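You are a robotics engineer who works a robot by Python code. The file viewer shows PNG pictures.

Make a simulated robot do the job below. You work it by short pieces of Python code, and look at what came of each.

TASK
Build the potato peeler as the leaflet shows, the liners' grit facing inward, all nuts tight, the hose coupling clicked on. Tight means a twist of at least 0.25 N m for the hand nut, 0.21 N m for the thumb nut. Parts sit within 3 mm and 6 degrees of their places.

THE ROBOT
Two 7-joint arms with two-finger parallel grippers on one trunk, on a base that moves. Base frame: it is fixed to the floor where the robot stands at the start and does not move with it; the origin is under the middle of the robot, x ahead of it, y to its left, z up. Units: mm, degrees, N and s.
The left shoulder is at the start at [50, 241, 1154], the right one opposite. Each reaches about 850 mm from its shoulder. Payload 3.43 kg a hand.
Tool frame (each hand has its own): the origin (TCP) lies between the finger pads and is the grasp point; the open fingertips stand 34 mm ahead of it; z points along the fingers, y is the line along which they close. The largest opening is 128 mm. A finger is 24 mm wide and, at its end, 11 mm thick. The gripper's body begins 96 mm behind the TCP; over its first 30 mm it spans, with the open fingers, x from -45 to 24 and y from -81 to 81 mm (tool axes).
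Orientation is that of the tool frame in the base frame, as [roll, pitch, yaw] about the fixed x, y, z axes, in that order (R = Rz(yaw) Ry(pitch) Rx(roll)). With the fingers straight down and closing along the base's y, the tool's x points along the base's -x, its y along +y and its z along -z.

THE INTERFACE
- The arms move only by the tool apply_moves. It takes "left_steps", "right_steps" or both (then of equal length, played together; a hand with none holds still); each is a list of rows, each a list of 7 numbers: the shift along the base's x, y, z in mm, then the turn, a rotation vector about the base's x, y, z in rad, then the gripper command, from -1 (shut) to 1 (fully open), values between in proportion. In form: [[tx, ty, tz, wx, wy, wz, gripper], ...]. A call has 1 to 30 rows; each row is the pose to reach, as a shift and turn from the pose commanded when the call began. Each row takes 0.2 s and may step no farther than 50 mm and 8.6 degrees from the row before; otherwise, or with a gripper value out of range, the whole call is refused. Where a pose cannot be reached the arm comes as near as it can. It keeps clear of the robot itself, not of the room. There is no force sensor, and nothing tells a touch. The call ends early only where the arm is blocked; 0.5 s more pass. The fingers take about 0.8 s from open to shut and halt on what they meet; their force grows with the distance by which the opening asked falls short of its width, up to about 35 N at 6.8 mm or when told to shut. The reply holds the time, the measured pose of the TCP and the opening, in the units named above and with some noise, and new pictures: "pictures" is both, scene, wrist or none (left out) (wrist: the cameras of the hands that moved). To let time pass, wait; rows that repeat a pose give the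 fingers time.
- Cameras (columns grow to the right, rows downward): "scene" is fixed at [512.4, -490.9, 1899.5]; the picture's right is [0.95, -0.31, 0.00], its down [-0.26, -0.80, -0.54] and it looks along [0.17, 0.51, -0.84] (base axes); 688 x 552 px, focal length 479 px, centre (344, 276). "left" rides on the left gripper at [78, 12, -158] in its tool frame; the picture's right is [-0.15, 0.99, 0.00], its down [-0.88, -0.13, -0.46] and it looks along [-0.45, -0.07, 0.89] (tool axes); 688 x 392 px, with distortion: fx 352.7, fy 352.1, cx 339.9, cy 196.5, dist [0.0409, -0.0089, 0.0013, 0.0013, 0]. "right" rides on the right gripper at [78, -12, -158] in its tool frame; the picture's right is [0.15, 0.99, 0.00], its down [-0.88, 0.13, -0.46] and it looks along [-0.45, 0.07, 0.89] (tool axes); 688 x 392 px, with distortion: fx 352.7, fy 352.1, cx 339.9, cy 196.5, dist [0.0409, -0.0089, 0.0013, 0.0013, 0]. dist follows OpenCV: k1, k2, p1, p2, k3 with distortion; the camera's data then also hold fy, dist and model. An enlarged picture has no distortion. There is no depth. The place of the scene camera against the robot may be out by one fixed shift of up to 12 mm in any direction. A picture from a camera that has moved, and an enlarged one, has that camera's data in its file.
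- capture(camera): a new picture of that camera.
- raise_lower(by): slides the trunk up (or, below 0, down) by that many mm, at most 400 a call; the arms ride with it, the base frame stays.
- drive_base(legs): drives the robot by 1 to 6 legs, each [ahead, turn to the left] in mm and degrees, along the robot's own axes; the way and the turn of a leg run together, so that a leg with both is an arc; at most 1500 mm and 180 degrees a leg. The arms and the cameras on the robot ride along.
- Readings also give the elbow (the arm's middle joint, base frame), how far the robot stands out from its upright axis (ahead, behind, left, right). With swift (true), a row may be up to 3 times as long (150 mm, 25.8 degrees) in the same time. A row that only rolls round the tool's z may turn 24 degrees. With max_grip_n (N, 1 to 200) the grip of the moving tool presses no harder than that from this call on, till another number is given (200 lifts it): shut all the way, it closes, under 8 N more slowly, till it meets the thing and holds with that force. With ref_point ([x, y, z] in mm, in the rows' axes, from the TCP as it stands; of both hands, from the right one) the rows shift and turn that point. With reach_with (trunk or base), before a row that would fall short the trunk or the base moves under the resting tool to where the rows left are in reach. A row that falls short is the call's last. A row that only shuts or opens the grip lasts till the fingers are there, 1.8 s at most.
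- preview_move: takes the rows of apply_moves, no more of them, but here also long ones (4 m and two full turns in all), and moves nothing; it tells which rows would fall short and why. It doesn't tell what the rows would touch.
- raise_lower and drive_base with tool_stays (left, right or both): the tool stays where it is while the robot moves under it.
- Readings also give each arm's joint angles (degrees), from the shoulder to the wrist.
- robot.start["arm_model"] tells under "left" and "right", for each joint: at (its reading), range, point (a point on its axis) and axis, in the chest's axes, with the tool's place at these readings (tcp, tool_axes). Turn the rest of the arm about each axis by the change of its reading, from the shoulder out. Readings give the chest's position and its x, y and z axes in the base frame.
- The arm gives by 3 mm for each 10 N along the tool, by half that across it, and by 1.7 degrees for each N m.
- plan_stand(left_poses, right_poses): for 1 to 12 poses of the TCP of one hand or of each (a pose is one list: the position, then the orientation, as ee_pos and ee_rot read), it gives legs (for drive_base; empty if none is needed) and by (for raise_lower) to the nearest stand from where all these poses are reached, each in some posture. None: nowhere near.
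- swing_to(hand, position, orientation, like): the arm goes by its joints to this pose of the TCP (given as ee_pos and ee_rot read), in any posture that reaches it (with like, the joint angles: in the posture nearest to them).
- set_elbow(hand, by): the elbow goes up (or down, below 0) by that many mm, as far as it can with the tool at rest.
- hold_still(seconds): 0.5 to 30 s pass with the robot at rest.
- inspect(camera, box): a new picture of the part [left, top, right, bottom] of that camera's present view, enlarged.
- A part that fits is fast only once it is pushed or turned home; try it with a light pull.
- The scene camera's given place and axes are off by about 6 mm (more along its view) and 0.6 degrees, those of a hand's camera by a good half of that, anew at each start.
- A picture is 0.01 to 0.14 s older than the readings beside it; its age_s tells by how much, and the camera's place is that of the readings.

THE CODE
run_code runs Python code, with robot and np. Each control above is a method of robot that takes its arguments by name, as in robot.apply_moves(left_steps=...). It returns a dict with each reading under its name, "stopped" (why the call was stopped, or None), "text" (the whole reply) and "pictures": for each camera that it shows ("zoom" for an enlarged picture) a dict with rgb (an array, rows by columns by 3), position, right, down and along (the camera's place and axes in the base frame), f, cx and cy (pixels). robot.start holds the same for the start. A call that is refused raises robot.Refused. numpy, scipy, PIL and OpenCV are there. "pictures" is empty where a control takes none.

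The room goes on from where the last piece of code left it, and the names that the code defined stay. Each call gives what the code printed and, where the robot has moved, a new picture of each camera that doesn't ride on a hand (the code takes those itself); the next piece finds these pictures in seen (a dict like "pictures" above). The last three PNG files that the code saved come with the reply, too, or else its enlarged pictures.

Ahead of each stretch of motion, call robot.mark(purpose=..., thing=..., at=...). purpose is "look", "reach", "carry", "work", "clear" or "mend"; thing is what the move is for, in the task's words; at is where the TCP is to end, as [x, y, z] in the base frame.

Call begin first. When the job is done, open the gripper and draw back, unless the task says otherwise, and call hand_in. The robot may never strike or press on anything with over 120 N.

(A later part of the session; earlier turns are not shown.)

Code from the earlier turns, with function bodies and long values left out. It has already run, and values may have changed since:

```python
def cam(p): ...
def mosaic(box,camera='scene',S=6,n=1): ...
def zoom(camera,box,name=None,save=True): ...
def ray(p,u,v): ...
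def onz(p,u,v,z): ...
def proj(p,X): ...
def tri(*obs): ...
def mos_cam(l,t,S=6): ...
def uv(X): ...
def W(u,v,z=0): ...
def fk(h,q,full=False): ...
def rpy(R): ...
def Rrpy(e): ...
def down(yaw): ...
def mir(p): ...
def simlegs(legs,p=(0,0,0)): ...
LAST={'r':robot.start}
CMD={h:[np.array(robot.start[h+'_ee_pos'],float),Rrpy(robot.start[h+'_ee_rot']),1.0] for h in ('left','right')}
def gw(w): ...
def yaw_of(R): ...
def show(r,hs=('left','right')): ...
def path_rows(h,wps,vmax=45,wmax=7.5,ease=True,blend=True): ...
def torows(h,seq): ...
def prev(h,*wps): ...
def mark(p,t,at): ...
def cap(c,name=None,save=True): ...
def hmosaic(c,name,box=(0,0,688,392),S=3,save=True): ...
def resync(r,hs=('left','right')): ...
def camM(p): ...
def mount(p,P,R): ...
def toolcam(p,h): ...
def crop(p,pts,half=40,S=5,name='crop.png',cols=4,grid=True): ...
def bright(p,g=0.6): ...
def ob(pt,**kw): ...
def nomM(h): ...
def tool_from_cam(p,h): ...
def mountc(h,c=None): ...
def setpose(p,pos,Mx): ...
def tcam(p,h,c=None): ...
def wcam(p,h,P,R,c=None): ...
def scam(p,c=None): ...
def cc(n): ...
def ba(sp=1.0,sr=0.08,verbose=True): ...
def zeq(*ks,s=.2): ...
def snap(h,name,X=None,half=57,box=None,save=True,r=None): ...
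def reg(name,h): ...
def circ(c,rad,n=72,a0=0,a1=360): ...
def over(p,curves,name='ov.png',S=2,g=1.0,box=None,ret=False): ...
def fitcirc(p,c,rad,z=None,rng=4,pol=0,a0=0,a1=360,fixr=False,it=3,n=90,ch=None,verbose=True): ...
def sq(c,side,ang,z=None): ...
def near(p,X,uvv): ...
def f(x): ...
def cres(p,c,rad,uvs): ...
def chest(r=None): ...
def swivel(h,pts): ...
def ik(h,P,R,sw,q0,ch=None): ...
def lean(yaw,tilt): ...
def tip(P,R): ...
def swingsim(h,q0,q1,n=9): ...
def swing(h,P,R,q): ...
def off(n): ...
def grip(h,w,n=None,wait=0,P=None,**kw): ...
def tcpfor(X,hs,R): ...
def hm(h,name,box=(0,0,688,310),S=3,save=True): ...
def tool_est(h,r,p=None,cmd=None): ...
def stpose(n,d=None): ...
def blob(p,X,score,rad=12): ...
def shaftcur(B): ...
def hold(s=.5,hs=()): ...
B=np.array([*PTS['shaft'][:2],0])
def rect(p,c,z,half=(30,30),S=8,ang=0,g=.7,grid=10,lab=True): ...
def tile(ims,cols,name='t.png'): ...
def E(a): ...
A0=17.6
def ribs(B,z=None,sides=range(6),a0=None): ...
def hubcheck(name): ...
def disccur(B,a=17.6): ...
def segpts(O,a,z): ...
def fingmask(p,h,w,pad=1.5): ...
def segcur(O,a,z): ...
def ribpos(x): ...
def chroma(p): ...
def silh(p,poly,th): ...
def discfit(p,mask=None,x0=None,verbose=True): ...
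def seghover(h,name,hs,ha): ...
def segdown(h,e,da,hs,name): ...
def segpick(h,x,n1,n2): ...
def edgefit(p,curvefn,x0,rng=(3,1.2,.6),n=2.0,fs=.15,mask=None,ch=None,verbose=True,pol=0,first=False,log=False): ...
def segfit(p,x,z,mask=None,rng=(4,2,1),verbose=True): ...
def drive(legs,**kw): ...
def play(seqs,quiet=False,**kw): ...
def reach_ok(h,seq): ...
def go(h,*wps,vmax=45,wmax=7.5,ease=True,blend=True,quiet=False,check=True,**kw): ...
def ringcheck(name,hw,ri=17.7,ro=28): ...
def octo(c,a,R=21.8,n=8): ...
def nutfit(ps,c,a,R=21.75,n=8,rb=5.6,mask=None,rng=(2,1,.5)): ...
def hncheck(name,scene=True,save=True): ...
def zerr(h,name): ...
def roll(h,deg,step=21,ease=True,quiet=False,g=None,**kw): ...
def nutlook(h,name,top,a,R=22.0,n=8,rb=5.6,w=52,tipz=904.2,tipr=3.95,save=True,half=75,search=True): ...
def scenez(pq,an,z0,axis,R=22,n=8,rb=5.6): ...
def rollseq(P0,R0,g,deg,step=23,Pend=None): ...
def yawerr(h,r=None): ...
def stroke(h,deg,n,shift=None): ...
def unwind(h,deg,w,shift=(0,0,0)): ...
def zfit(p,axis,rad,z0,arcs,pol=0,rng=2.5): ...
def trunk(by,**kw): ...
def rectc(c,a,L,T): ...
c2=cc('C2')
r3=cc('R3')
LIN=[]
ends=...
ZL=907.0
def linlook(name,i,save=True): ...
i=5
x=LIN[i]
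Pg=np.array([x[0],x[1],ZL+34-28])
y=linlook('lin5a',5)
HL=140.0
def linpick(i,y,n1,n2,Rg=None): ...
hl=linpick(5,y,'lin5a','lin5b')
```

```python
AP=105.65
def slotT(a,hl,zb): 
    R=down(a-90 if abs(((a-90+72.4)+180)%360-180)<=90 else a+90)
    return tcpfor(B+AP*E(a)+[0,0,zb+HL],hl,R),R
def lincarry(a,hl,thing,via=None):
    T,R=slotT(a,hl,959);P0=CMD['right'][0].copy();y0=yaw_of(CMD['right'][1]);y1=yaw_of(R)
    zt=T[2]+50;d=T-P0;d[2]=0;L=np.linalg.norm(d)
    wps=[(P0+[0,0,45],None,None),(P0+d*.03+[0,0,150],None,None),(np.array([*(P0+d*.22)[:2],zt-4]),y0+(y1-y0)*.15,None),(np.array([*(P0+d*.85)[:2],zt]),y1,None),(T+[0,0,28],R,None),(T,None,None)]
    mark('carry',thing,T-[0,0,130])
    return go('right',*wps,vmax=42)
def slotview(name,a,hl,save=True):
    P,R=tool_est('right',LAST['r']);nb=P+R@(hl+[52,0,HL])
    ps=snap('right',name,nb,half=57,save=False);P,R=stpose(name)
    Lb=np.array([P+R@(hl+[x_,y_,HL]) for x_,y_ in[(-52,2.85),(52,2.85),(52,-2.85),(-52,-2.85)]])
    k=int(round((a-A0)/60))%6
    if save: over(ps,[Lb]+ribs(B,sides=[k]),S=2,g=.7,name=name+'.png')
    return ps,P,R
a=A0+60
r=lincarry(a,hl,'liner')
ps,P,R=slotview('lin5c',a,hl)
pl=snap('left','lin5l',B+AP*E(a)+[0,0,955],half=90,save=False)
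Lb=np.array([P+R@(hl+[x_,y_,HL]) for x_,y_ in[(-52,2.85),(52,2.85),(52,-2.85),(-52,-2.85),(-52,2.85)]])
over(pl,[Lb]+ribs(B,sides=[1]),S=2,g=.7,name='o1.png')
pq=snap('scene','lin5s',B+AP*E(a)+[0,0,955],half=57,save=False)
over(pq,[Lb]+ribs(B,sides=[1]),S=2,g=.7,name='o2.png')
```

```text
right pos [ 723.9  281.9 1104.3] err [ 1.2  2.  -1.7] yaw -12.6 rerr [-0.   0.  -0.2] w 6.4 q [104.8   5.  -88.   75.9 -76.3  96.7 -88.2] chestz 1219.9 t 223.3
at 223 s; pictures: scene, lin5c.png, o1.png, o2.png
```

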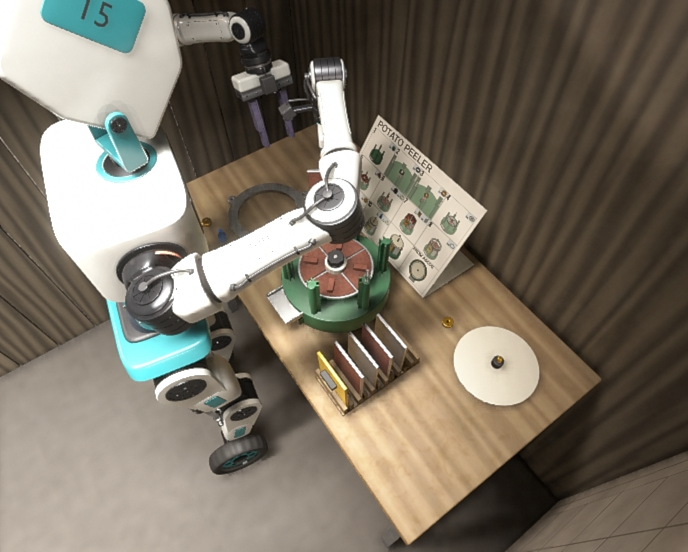

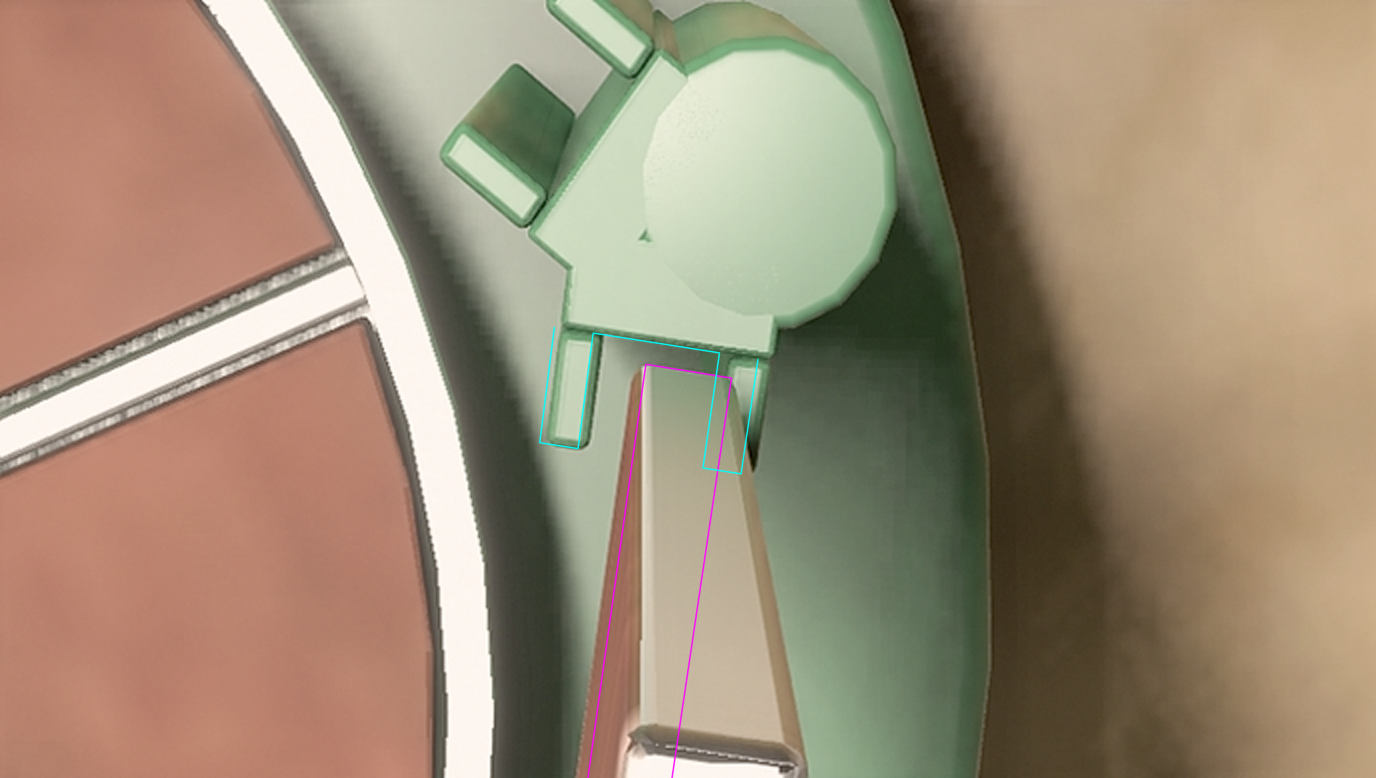

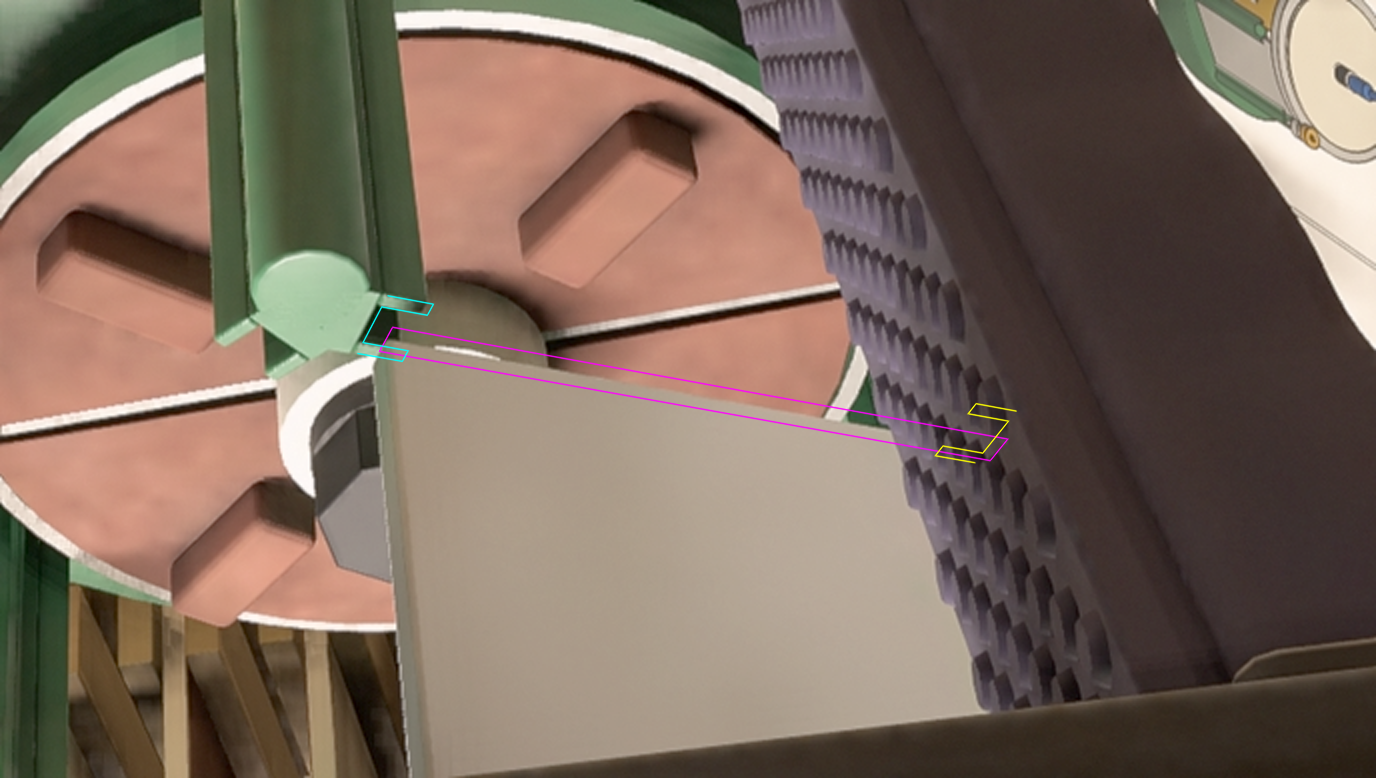

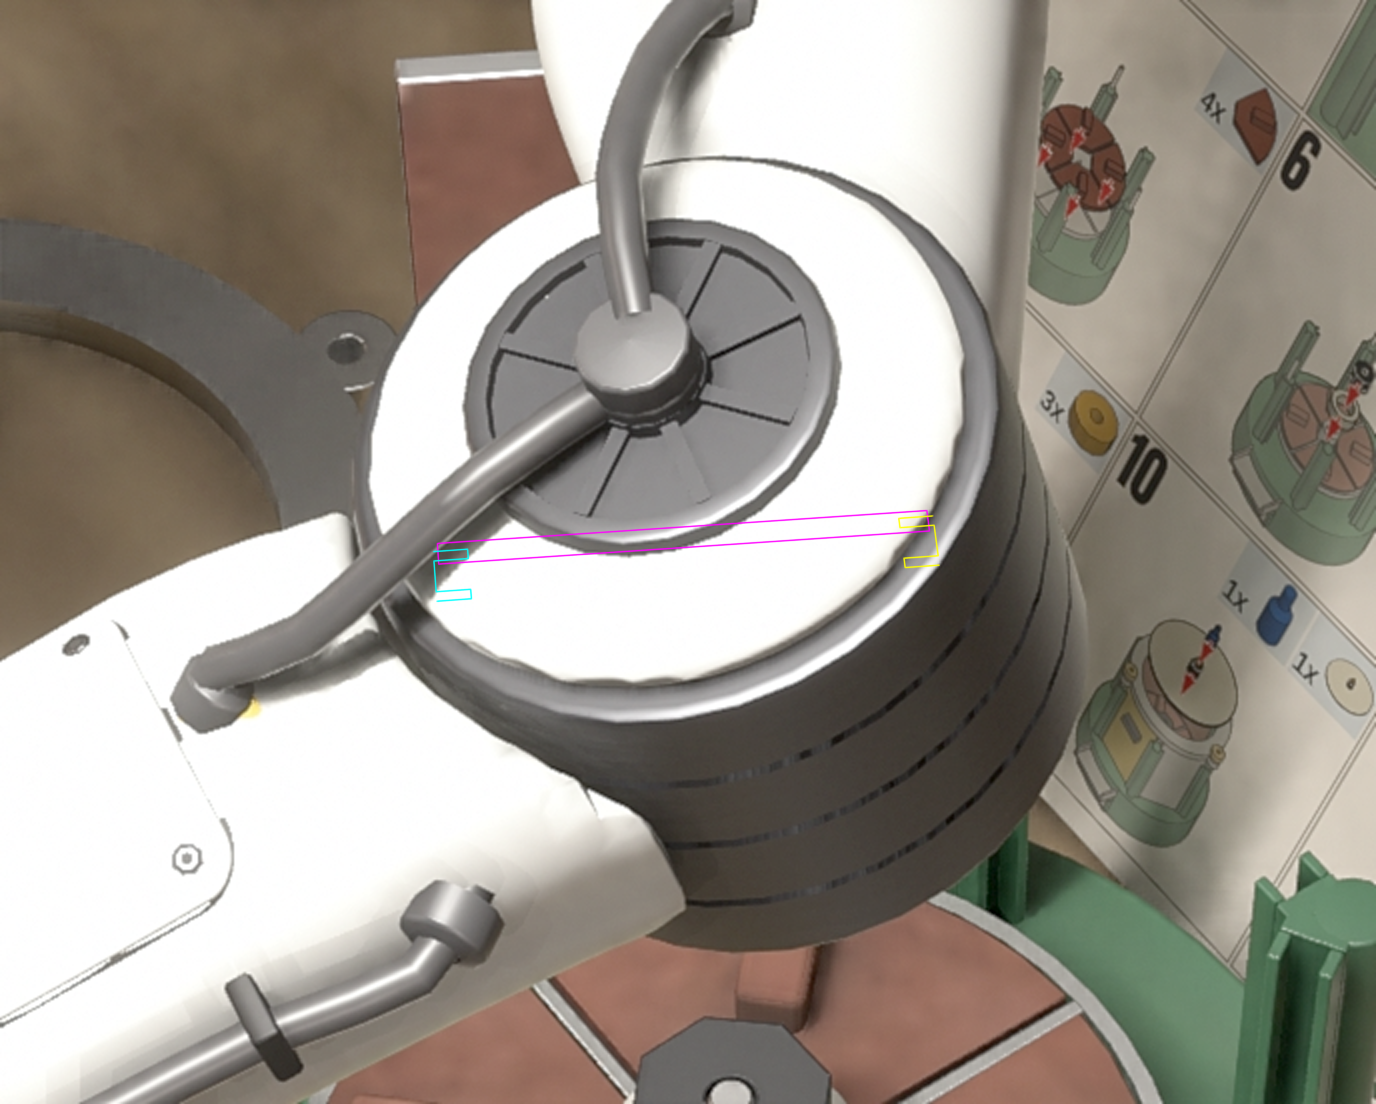

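```python
mark('carry','liner',CMD['right'][0]-[0,0,130])
P0=CMD['right'][0].copy()
go('right',(P0-1.4*E(a)-[0,0,4],None,None))
ps,P,R=slotview('lin5d',a,hl)
print(P,off('lin5d'), 'bottom',P+R@(hl+[0,0,HL]), 'target', B+AP*E(a))
c=P+R@(hl+[0,0,HL])-B;print('rad',c[:2]@E(a)[:2],'tan',c[:2]@E(a+90)[:2])
```

```text
right pos [ 721.8  279.2 1100.4] err [-0.6  0.6 -1.6] yaw -12.5 rerr [-0.08  0.12 -0.1 ] w 6.4 q [104.5   5.6 -88.2  76.9 -76.5  96.3 -87.9] chestz 1219.8 t 223.9
[ 722.4  279.3 1100.4] (array([-0. ,  0.7, -1.6]), array([-0. ,  0.1, -0.2])) bottom [723.  279.1 953.4] target [723.7 279.9   0. ]
rad 104.7159984632708 tan 0.517995377224697
at 224 s; pictures: scene, lin5d.png
```

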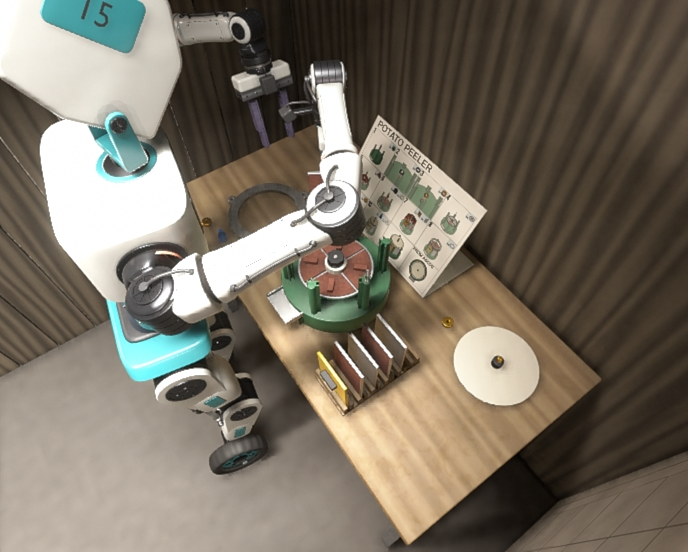

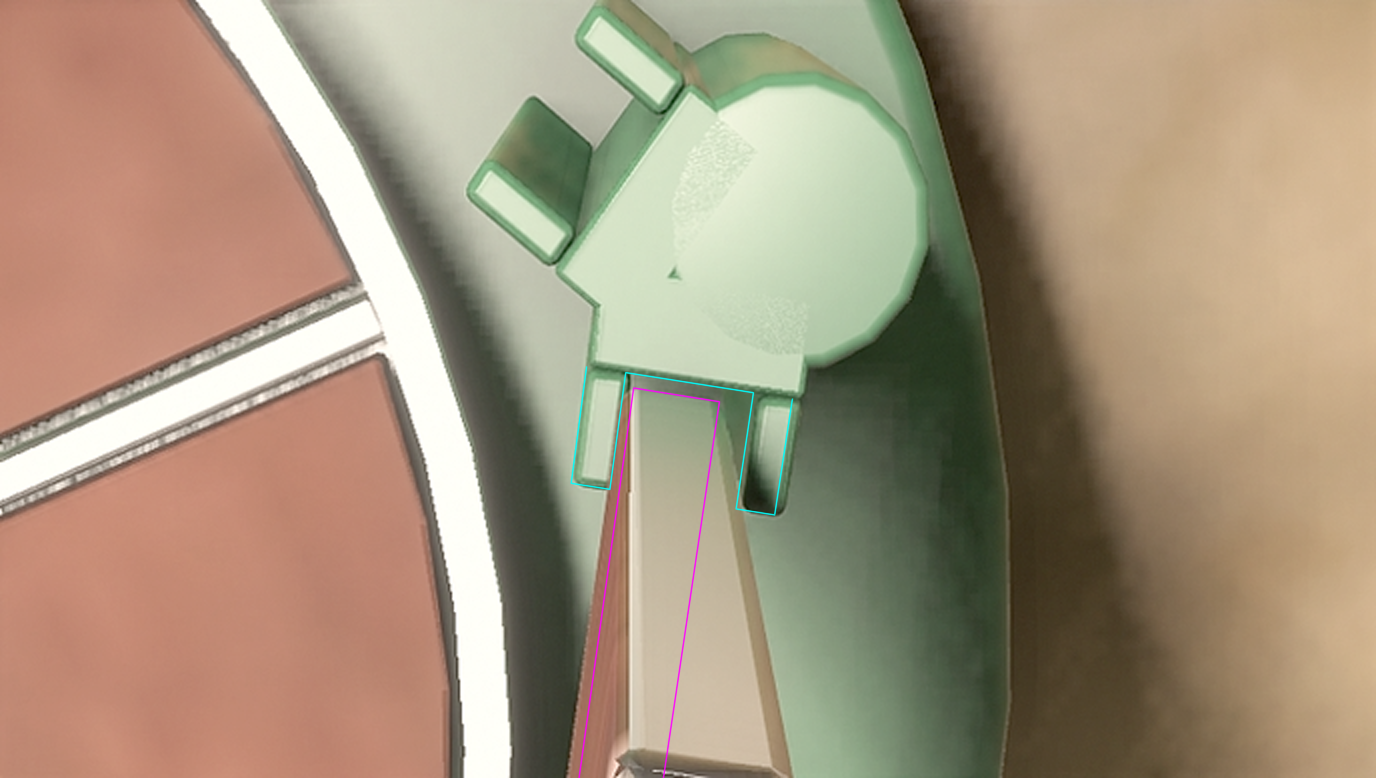

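```python
P0=CMD['right'][0].copy()
go('right',(P0+.7*E(a)-[0,0,12],None,None),vmax=8)
ps,P,R=slotview('lin5e',a,hl)
print(P,off('lin5e'), 'bottom',P+R@(hl+[0,0,HL]))
c=P+R@(hl+[0,0,HL])-B;print('rad',c[:2]@E(a)[:2],'tan',c[:2]@E(a+90)[:2])
```

```text
right pos [ 723.9  279.8 1089.4] err [ 1.3  0.5 -0.6] yaw -12.5 rerr [-0.08  0.12 -0.1 ] w 6.4 q [103.4   5.3 -88.9  77.  -77.3  95.3 -87.9] chestz 1219.8 t 224.8
[ 723.8  281.  1088.7] (array([ 1.2,  1.7, -1.3]), array([-0.1,  0.2, -0.1])) bottom [724.3 280.9 941.7]
rad 106.70575277625242 tan -0.4652797587076693
at 225 s; pictures: scene, lin5e.png
```

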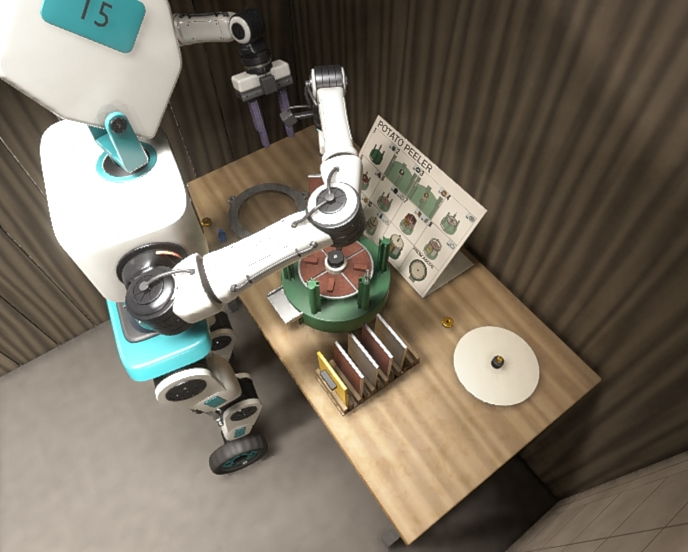

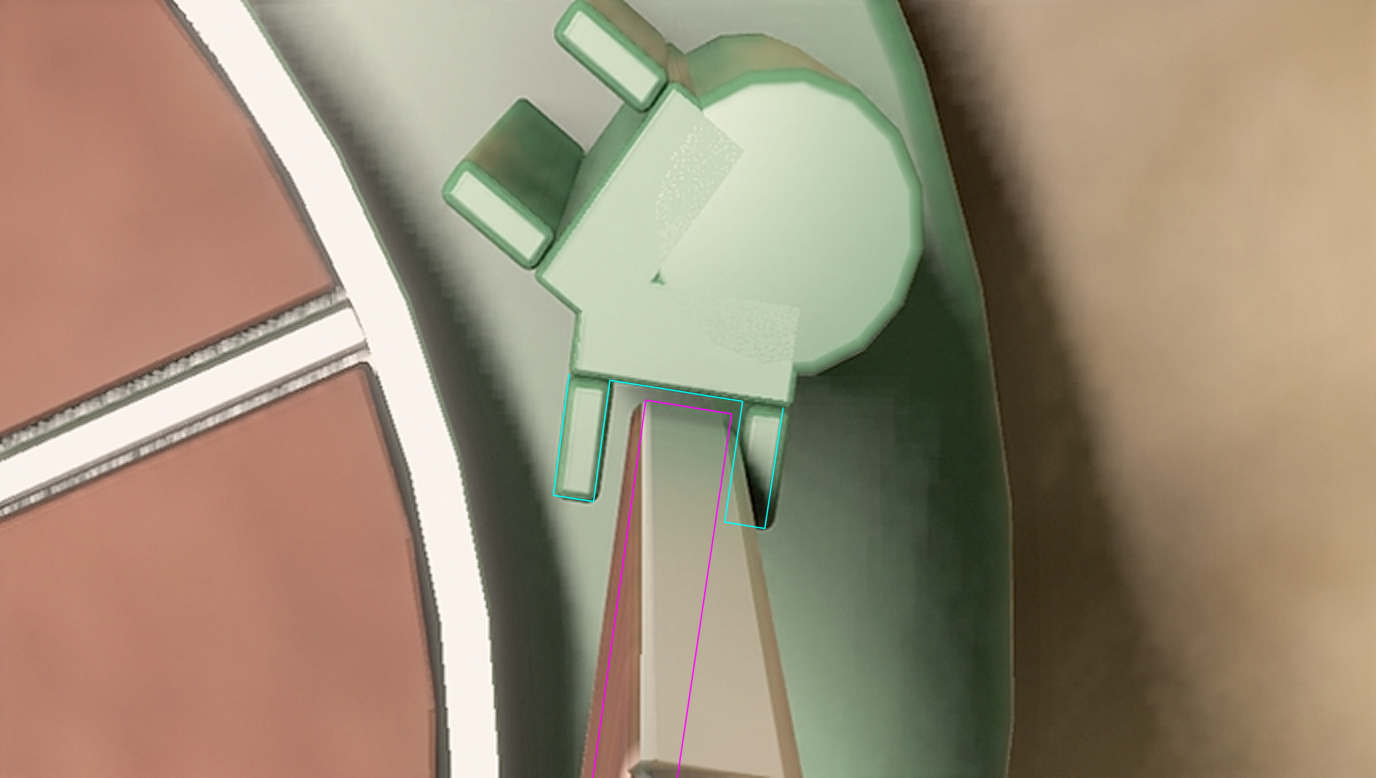

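```python
P0=CMD['right'][0].copy()
Pd=P0-.3*E(a);Pd[2]=976
go('right',(Pd+[0,0,12],None,None),(Pd,None,None),vmax=25)
ps,P,R=slotview('lin5f',a,hl,save=False)
print(P,off('lin5f'), 'bottom',P+R@(hl+[0,0,HL]))
c=P+R@(hl+[0,0,HL])-B;print('rad',c[:2]@E(a)[:2],'tan',c[:2]@E(a+90)[:2])
cap('right')
```

```text
right pos [723.2 281.  974.5] err [ 0.7  2.  -1.5] yaw -12.6 rerr [-0.08  0.12 -0.2 ] w 6.4 q [ 93.1   6.1 -95.8  80.8 -85.9  85.2 -85.9] chestz 1219.9 t 226.4
[722.7 281.2 975. ] (array([ 0.2,  2.2, -1. ]), array([-0.1,  0.2, -0.2])) bottom [723.2 281.  828. ]
rad 106.59182098828273 tan 0.6870237658126843
at 226 s; pictures: scene, 631_zoom.png
```

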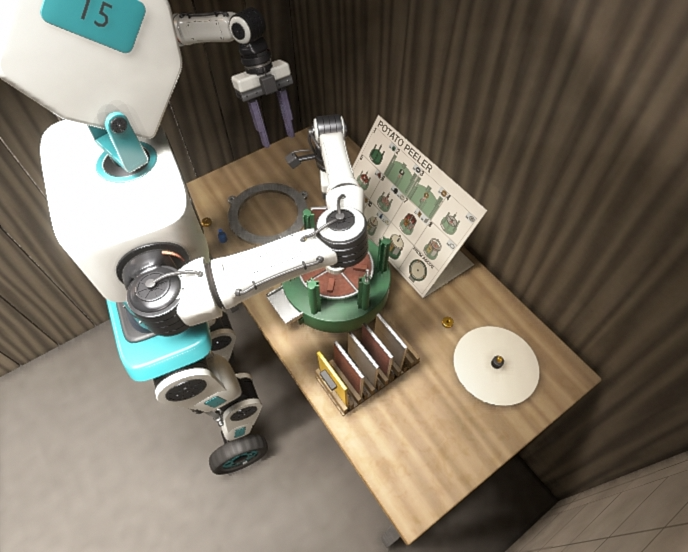

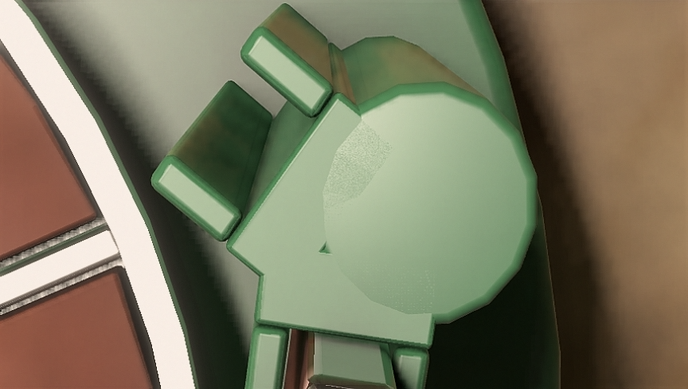

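```python
ps=hm('right','lin5g',(200,60,480,310),4,save=False)
P,R=stpose('lin5g')
Lt=np.array([P+R@(hl+[x_,y_,0]) for x_,y_ in[(-52,2.85),(52,2.85),(52,-2.85),(-52,-2.85),(-52,2.85)]])
over(ps,[Lt]+ribs(B,sides=[1]),S=1,g=.7,name='lin5g.png')
print(Lt)
```

```text
[[775.  272.6 967.9]
 [673.5 295.3 968.2]
 [672.2 289.7 968.2]
 [773.8 267.1 967.9]
 [775.  272.6 967.9]]
at 226 s; pictures: lin5g.png
```

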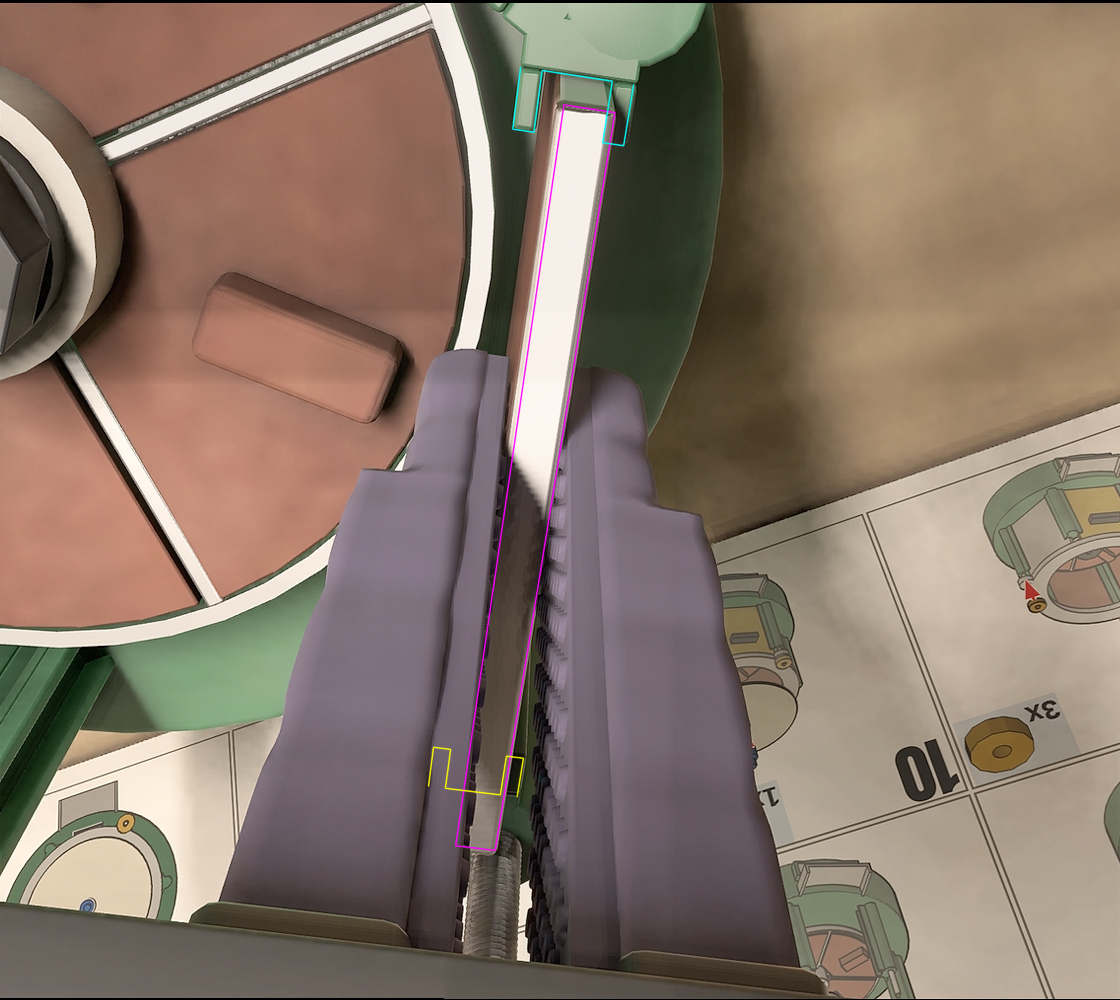

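```python
P0=CMD['right'][0].copy()
go('right',(P0-.7*E(a)-[0,0,3.5],None,None),vmax=8)
y=None
ps=hm('right','lin5h',(200,60,480,310),4,save=False)
P,R=stpose('lin5h');print(P,off('lin5h'))
Lt=np.array([P+R@(hl+[x_,y_,0]) for x_,y_ in[(-52,2.85),(52,2.85),(52,-2.85),(-52,-2.85),(-52,2.85)]])
over(ps,[Lt]+ribs(B,sides=[1]),S=1,g=.7,name='lin5h.png')
```

```text
right pos [722.4 280.8 972.5] err [0.1 2.5 0. ] yaw -12.6 rerr [-0.1   0.02 -0.2 ] w 6.4 q [ 92.9   6.3 -95.9  81.  -86.1  85.  -85.8] chestz 1219.9 t 226.9
[722.6 280.5 973.3] (array([0.3, 2.2, 0.8]), array([-0. ,  0.1, -0.2]))
at 227 s; pictures: scene, lin5h.png
```

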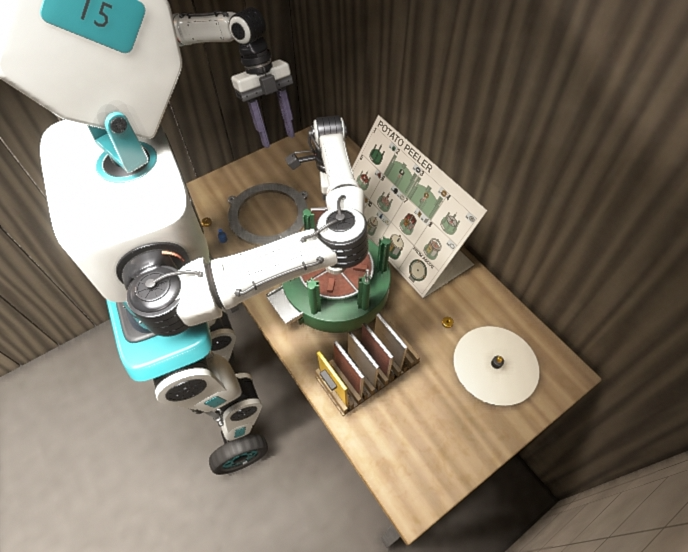

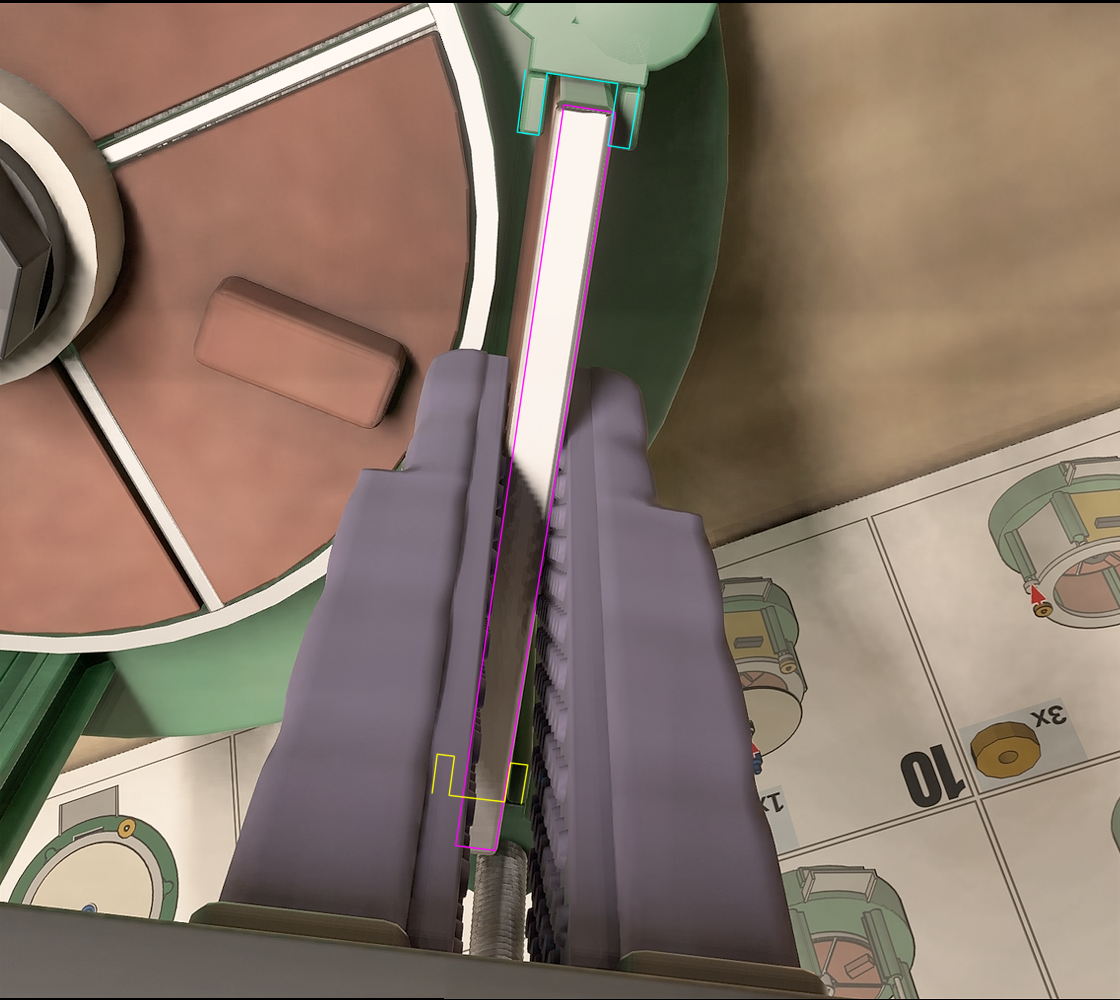

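```python
mark('clear','liner',CMD['right'][0]+[0,0,70])
grip('right',22)
ps=hm('right','lin5i',(200,60,480,310),4,save=False)
P,R=stpose('lin5i');print(P,off('lin5i'))
def linfit(ps,a,z=967.5,th=5.7):
    c=B+AP*E(a)
    y=edgefit(ps,lambda x:[rectc([x[0],x[1],z],x[2],104,th)],[c[0],c[1],a],rng=(2.5,1,.6),n=1.5,mask=fingmask(ps,'right',LAST['r']['right_width'],1))
    d=np.array([y[0],y[1],0])-B;print('rad',d[:2]@E(a)[:2],'tan',d[:2]@E(a+90)[:2],'ang',y[2]-a)
    return y
y=linfit(ps,a)
over(ps,[rectc([y[0],y[1],967.5],y[2],104,5.7)]+ribs(B,sides=[1]),S=1,g=.7,name='lin5i.png')
```

```text
right pos [721.8 280.8 971.5] err [-0.5  2.5 -1. ] yaw -12.6 rerr [-0.1   0.02 -0.2 ] w 21.6 q [ 92.8   6.2 -96.   80.9 -86.2  84.9 -85.8] chestz 1219.8 t 227.7
[722.  280.8 972. ] (array([-0.3,  2.5, -0.5]), array([-0.1,  0.1, -0.2]))
fit [722.56, 279.7, 77.54] mad 0.08 n 139 / 144
rad 105.17922945559049 tan 1.0199178024675826 ang -0.06108843452918222
at 228 s; pictures: scene, lin5i.png
```

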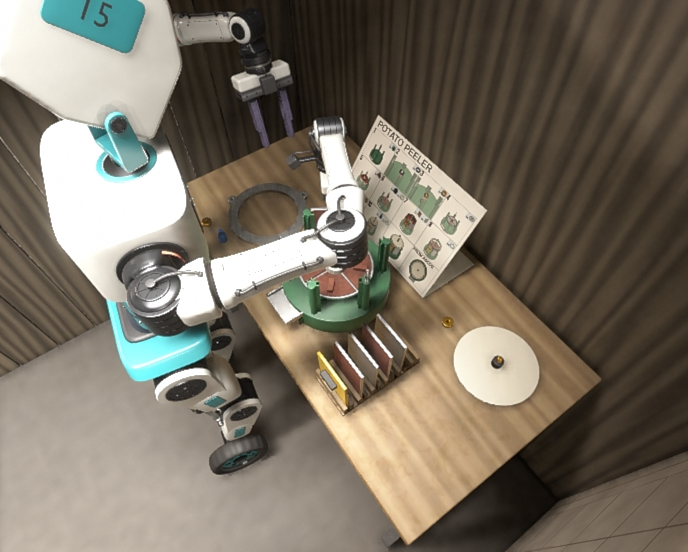

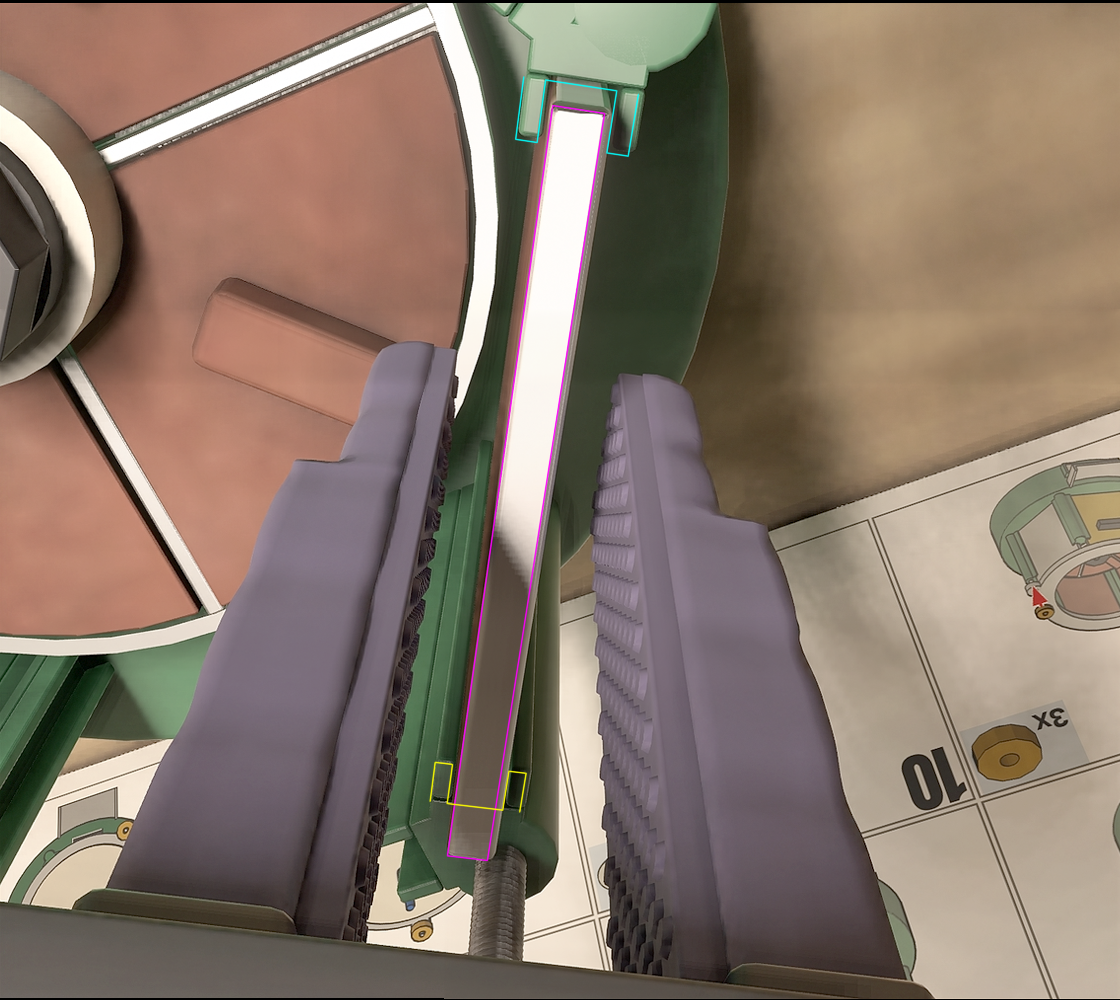

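```python
def linreach(i,Rg=None,zc=1050,thing='liner'):
    P0=CMD['right'][0].copy();y0=yaw_of(CMD['right'][1]);y1=LIN[i][2]-90
    Pg=np.array([LIN[i][0],LIN[i][1],ZL+6]);d=Pg-P0;d[2]=0
    mark('reach',thing,Pg)
    wps=[(P0+[0,0,42],None,None),(np.array([*(P0+d*.12)[:2],zc]),y0+(y1-y0)*.1,None),(np.array([*(P0+d*.8)[:2],zc-4]),y0+(y1-y0)*.85,None),(Pg+[0,0,85],y1 if Rg is None else Rg,22),(Pg+[0,0,45],None,22)]
    return go('right',*wps,vmax=45)
linreach(4)
y=linlook('lin4a',4);print(y,LIN[4],off('lin4a'))
```

```text
right pos [761.4 -59.1 956.6] err [ 0.8  1.7 -1.4] yaw -72.2 rerr [-0.03  0.1   0.04] w 21.6 q [ 93.6  60.  -99.9 102.6 -89.8  83.1 -58.1] chestz 1221.0 t 230.8
fit [760.5, -61.99, 18.22] mad 0.19 n 124 / 144
[760.5 -62.   18.2] [760.6 -60.8  17.8 104.3   5.8] (array([ 1.1,  1.3, -1.4]), array([-0.1,  0.1, -0. ]))
at 231 s; pictures: scene, lin4a.png
```

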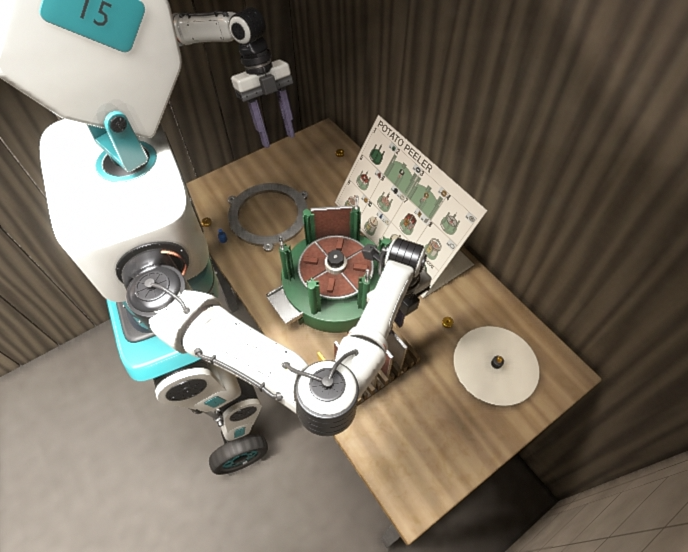

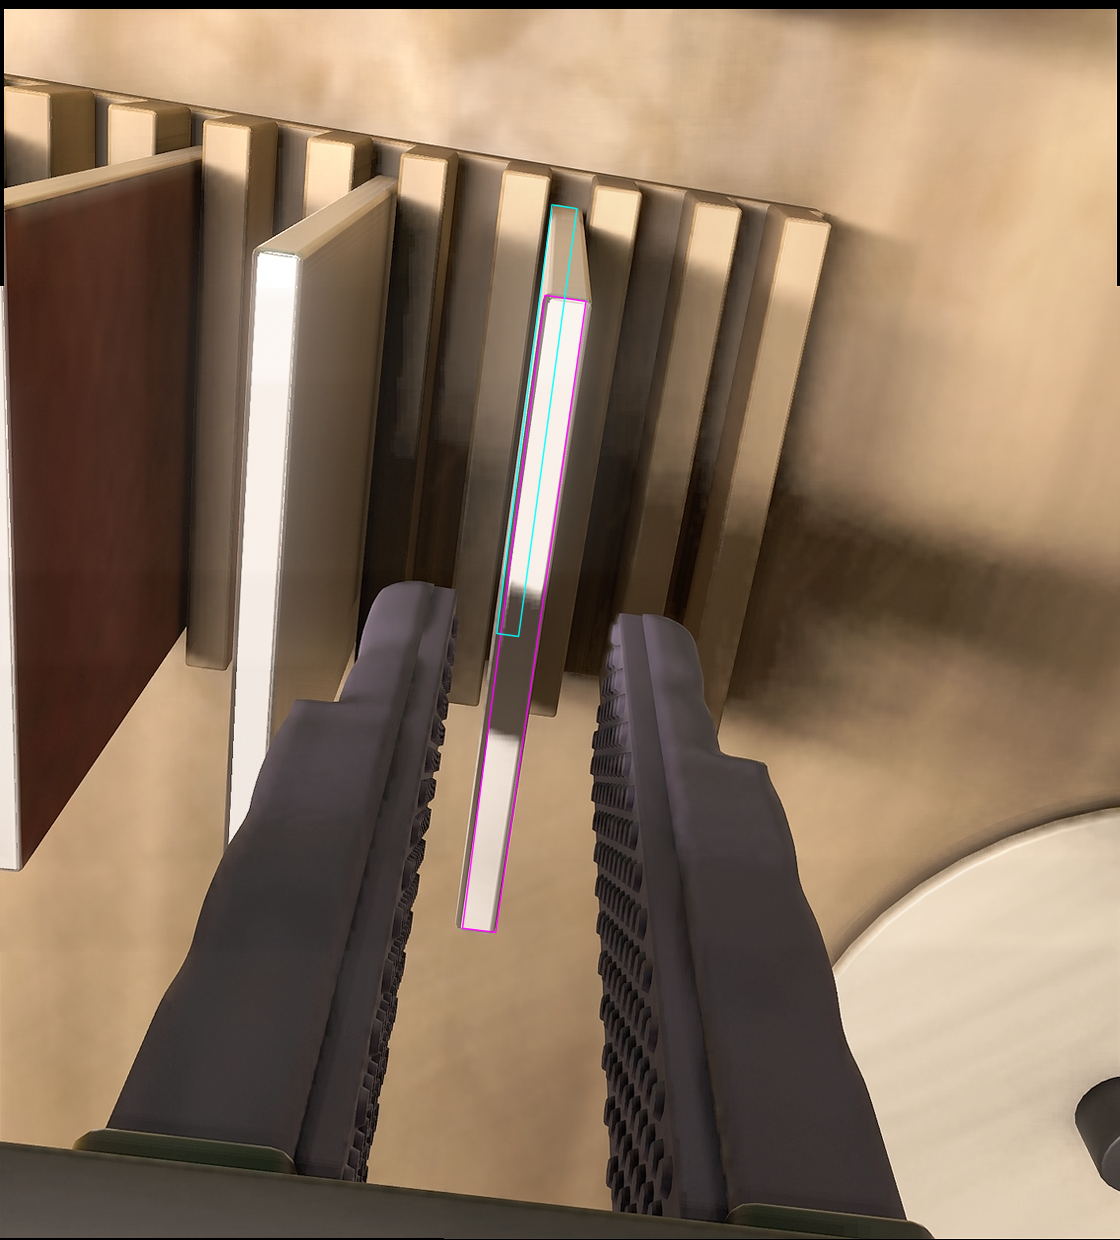

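```python
y[2]=17.9;y[0]+=.2
hl=linpick(4,y,'lin4a','lin4b')
a=A0+120
T,R=slotT(a,hl,959);print(T,yaw_of(R), 'grit dir', R@(CMD['right'][1].T@E(17.7)), 'inward',-E(a))
```

```text
right pos [760.  -60.6 912.7] err [ 0.2  2.4 -0.3] yaw -72.3 rerr [-0.03  0.1  -0.21] w 6.4 q [  88.5   59.5 -101.5  101.4  -93.4   77.8  -58.1] chestz 1221.0 t 233.1
fit [760.4, -61.59, 18.22] mad 0.13 n 56 / 144
top centre in tool [-0.1  0.   5.5] ang 0.5194092753182105 (array([ 0.5,  1.6, -0.5]), array([-0.1,  0.1, -0.2]))
[ 623.   248.1 1104.5] -132.39999999999998 grit dir [ 0.7 -0.7  0. ] inward [ 0.7 -0.7 -0. ]
at 233 s; pictures: scene, lin4b.png
```

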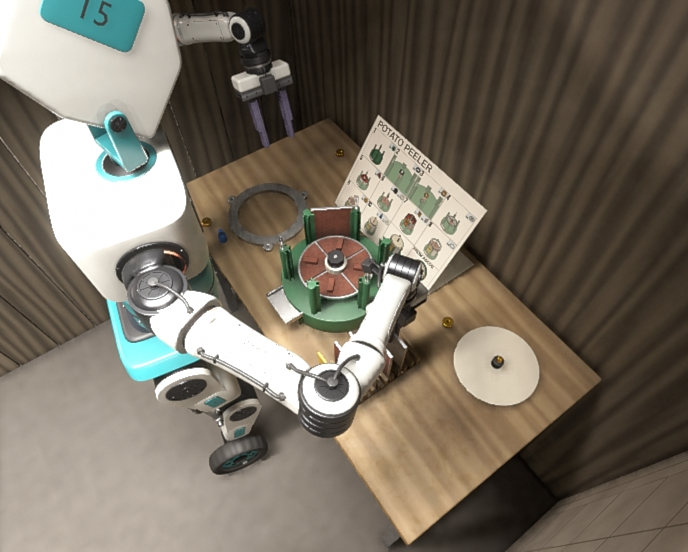

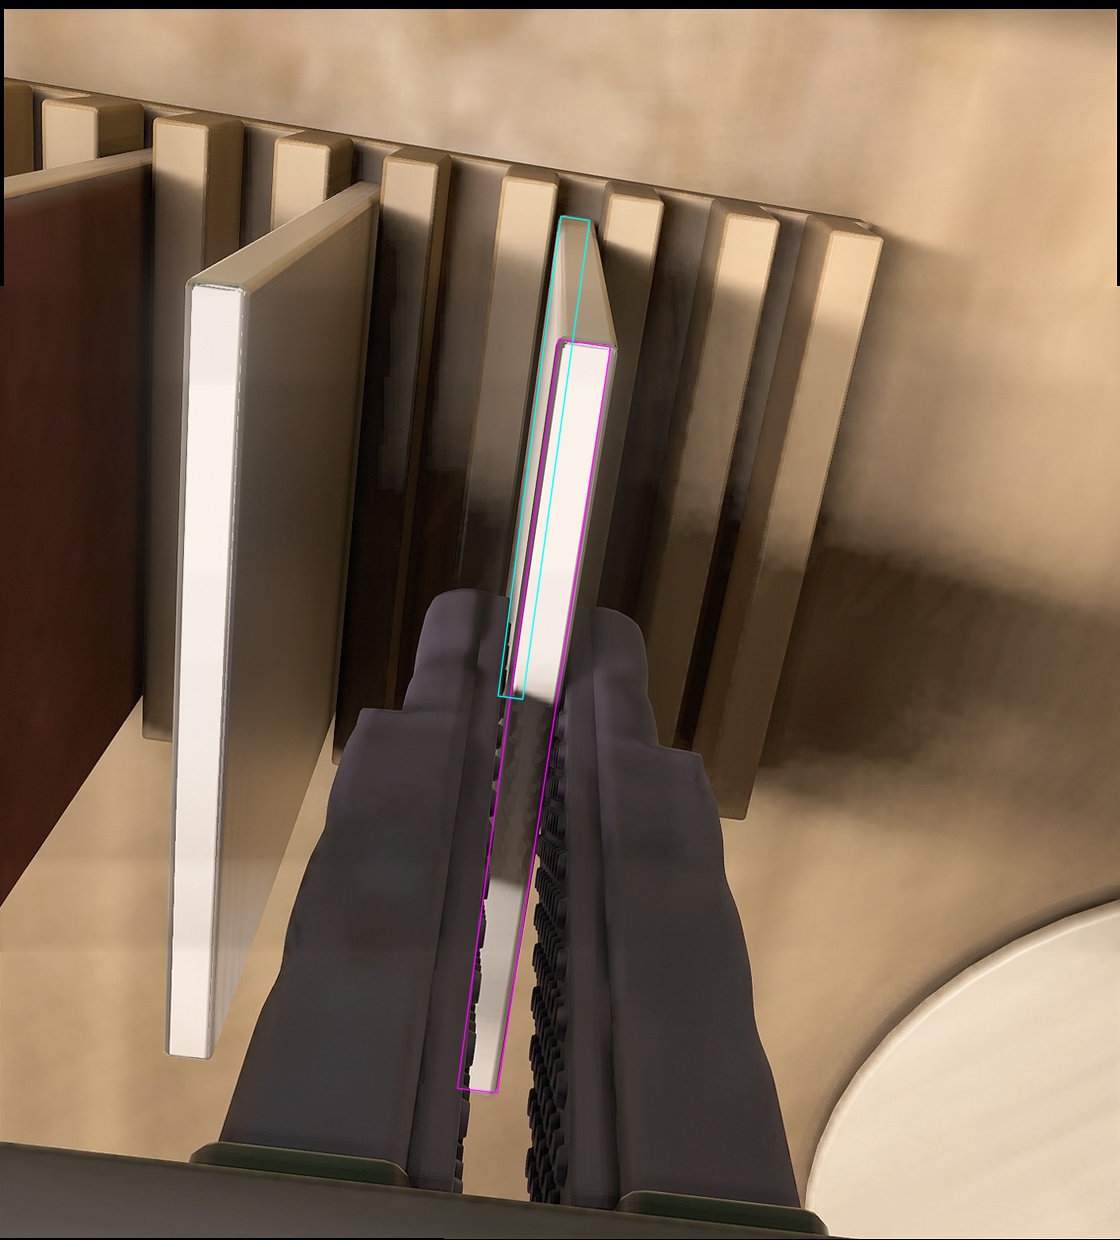

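```python
PLACED=[A0+60];RACK=[0,1,2,3]
def obst():
    O=[]
    for k in range(6):
        an=A0+30+60*k;c=B+127.8*E(an)
        O.append((c[:2],952.6,16,'post%d'%k));O.append(((B+116*E(an))[:2],952.6,13,'rib%d'%k))
        if k%2==0: O.append((c[:2],997.3,4,'stud%d'%k))
    for an in PLACED:
        for t in np.linspace(-52,52,14): O.append(((B+AP*E(an)+t*E(an+90))[:2],967.5,4,'liner'))
    for i in RACK:
        for t in np.linspace(-52,52,14): O.append((LIN[i][:2]+t*E(107.7)[:2],907,4,'rack%d'%i))
    return O
def linwps(a,hl):
    T,R=slotT(a,hl,959);P0=CMD['right'][0].copy();y0=yaw_of(CMD['right'][1]);y1=yaw_of(R)
    zt=T[2]+52;d=T-P0;d[2]=0;L=np.linalg.norm(d)
    f=min(.22,50/L)
    return [(P0+[0,0,45],None,None),(P0+d*.01+[0,0,155],None,None),(np.array([*(P0+d*f)[:2],zt-4]),y0+(y1-y0)*.1,None),(np.array([*(P0+d*.88)[:2],zt]),y1,None),(T+[0,0,28],R,None),(T,None,None)],T,R
def clear(seq,hl):
    O=obst();res={}
    for i in range(len(seq)-1):
        for s in np.linspace(0,1,5):
            pts=np.array([(1-s)*(seq[i][0]+seq[i][1]@(hl+[x_,0,HL]))+s*(seq[i+1][0]+seq[i+1][1]@(hl+[x_,0,HL])) for x_ in np.linspace(-52,52,14)])
            for c,z,r,n in O:
                dh=np.maximum(np.linalg.norm(pts[:,:2]-c,axis=1)-r-3,0);dz=np.maximum(pts[:,2]-z,0)
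                dd=np.hypot(dh,dz).min()
                if dd<res.get(n,(99,))[0]: res[n]=(round(dd,1),i)
    return {k:v for k,v in res.items() if v[0]<25}
wps,T,R=linwps(a,hl);seq=path_rows('right',wps,42,7.5,True,True);print(len(seq),clear(seq,hl));print(reach_ok('right',seq))
```

```text
17 {'stud4': (np.float64(12.7), 6), 'rib1': (np.float64(6.4), 15), 'rib2': (np.float64(6.4), 15), 'stud2': (np.float64(5.9), 14), 'liner': (np.float64(8.6), 15), 'post2': (np.float64(6.4), 15), 'post1': (np.float64(6.4), 15)}
every row is in reach
at 233 s; pictures: scene
```

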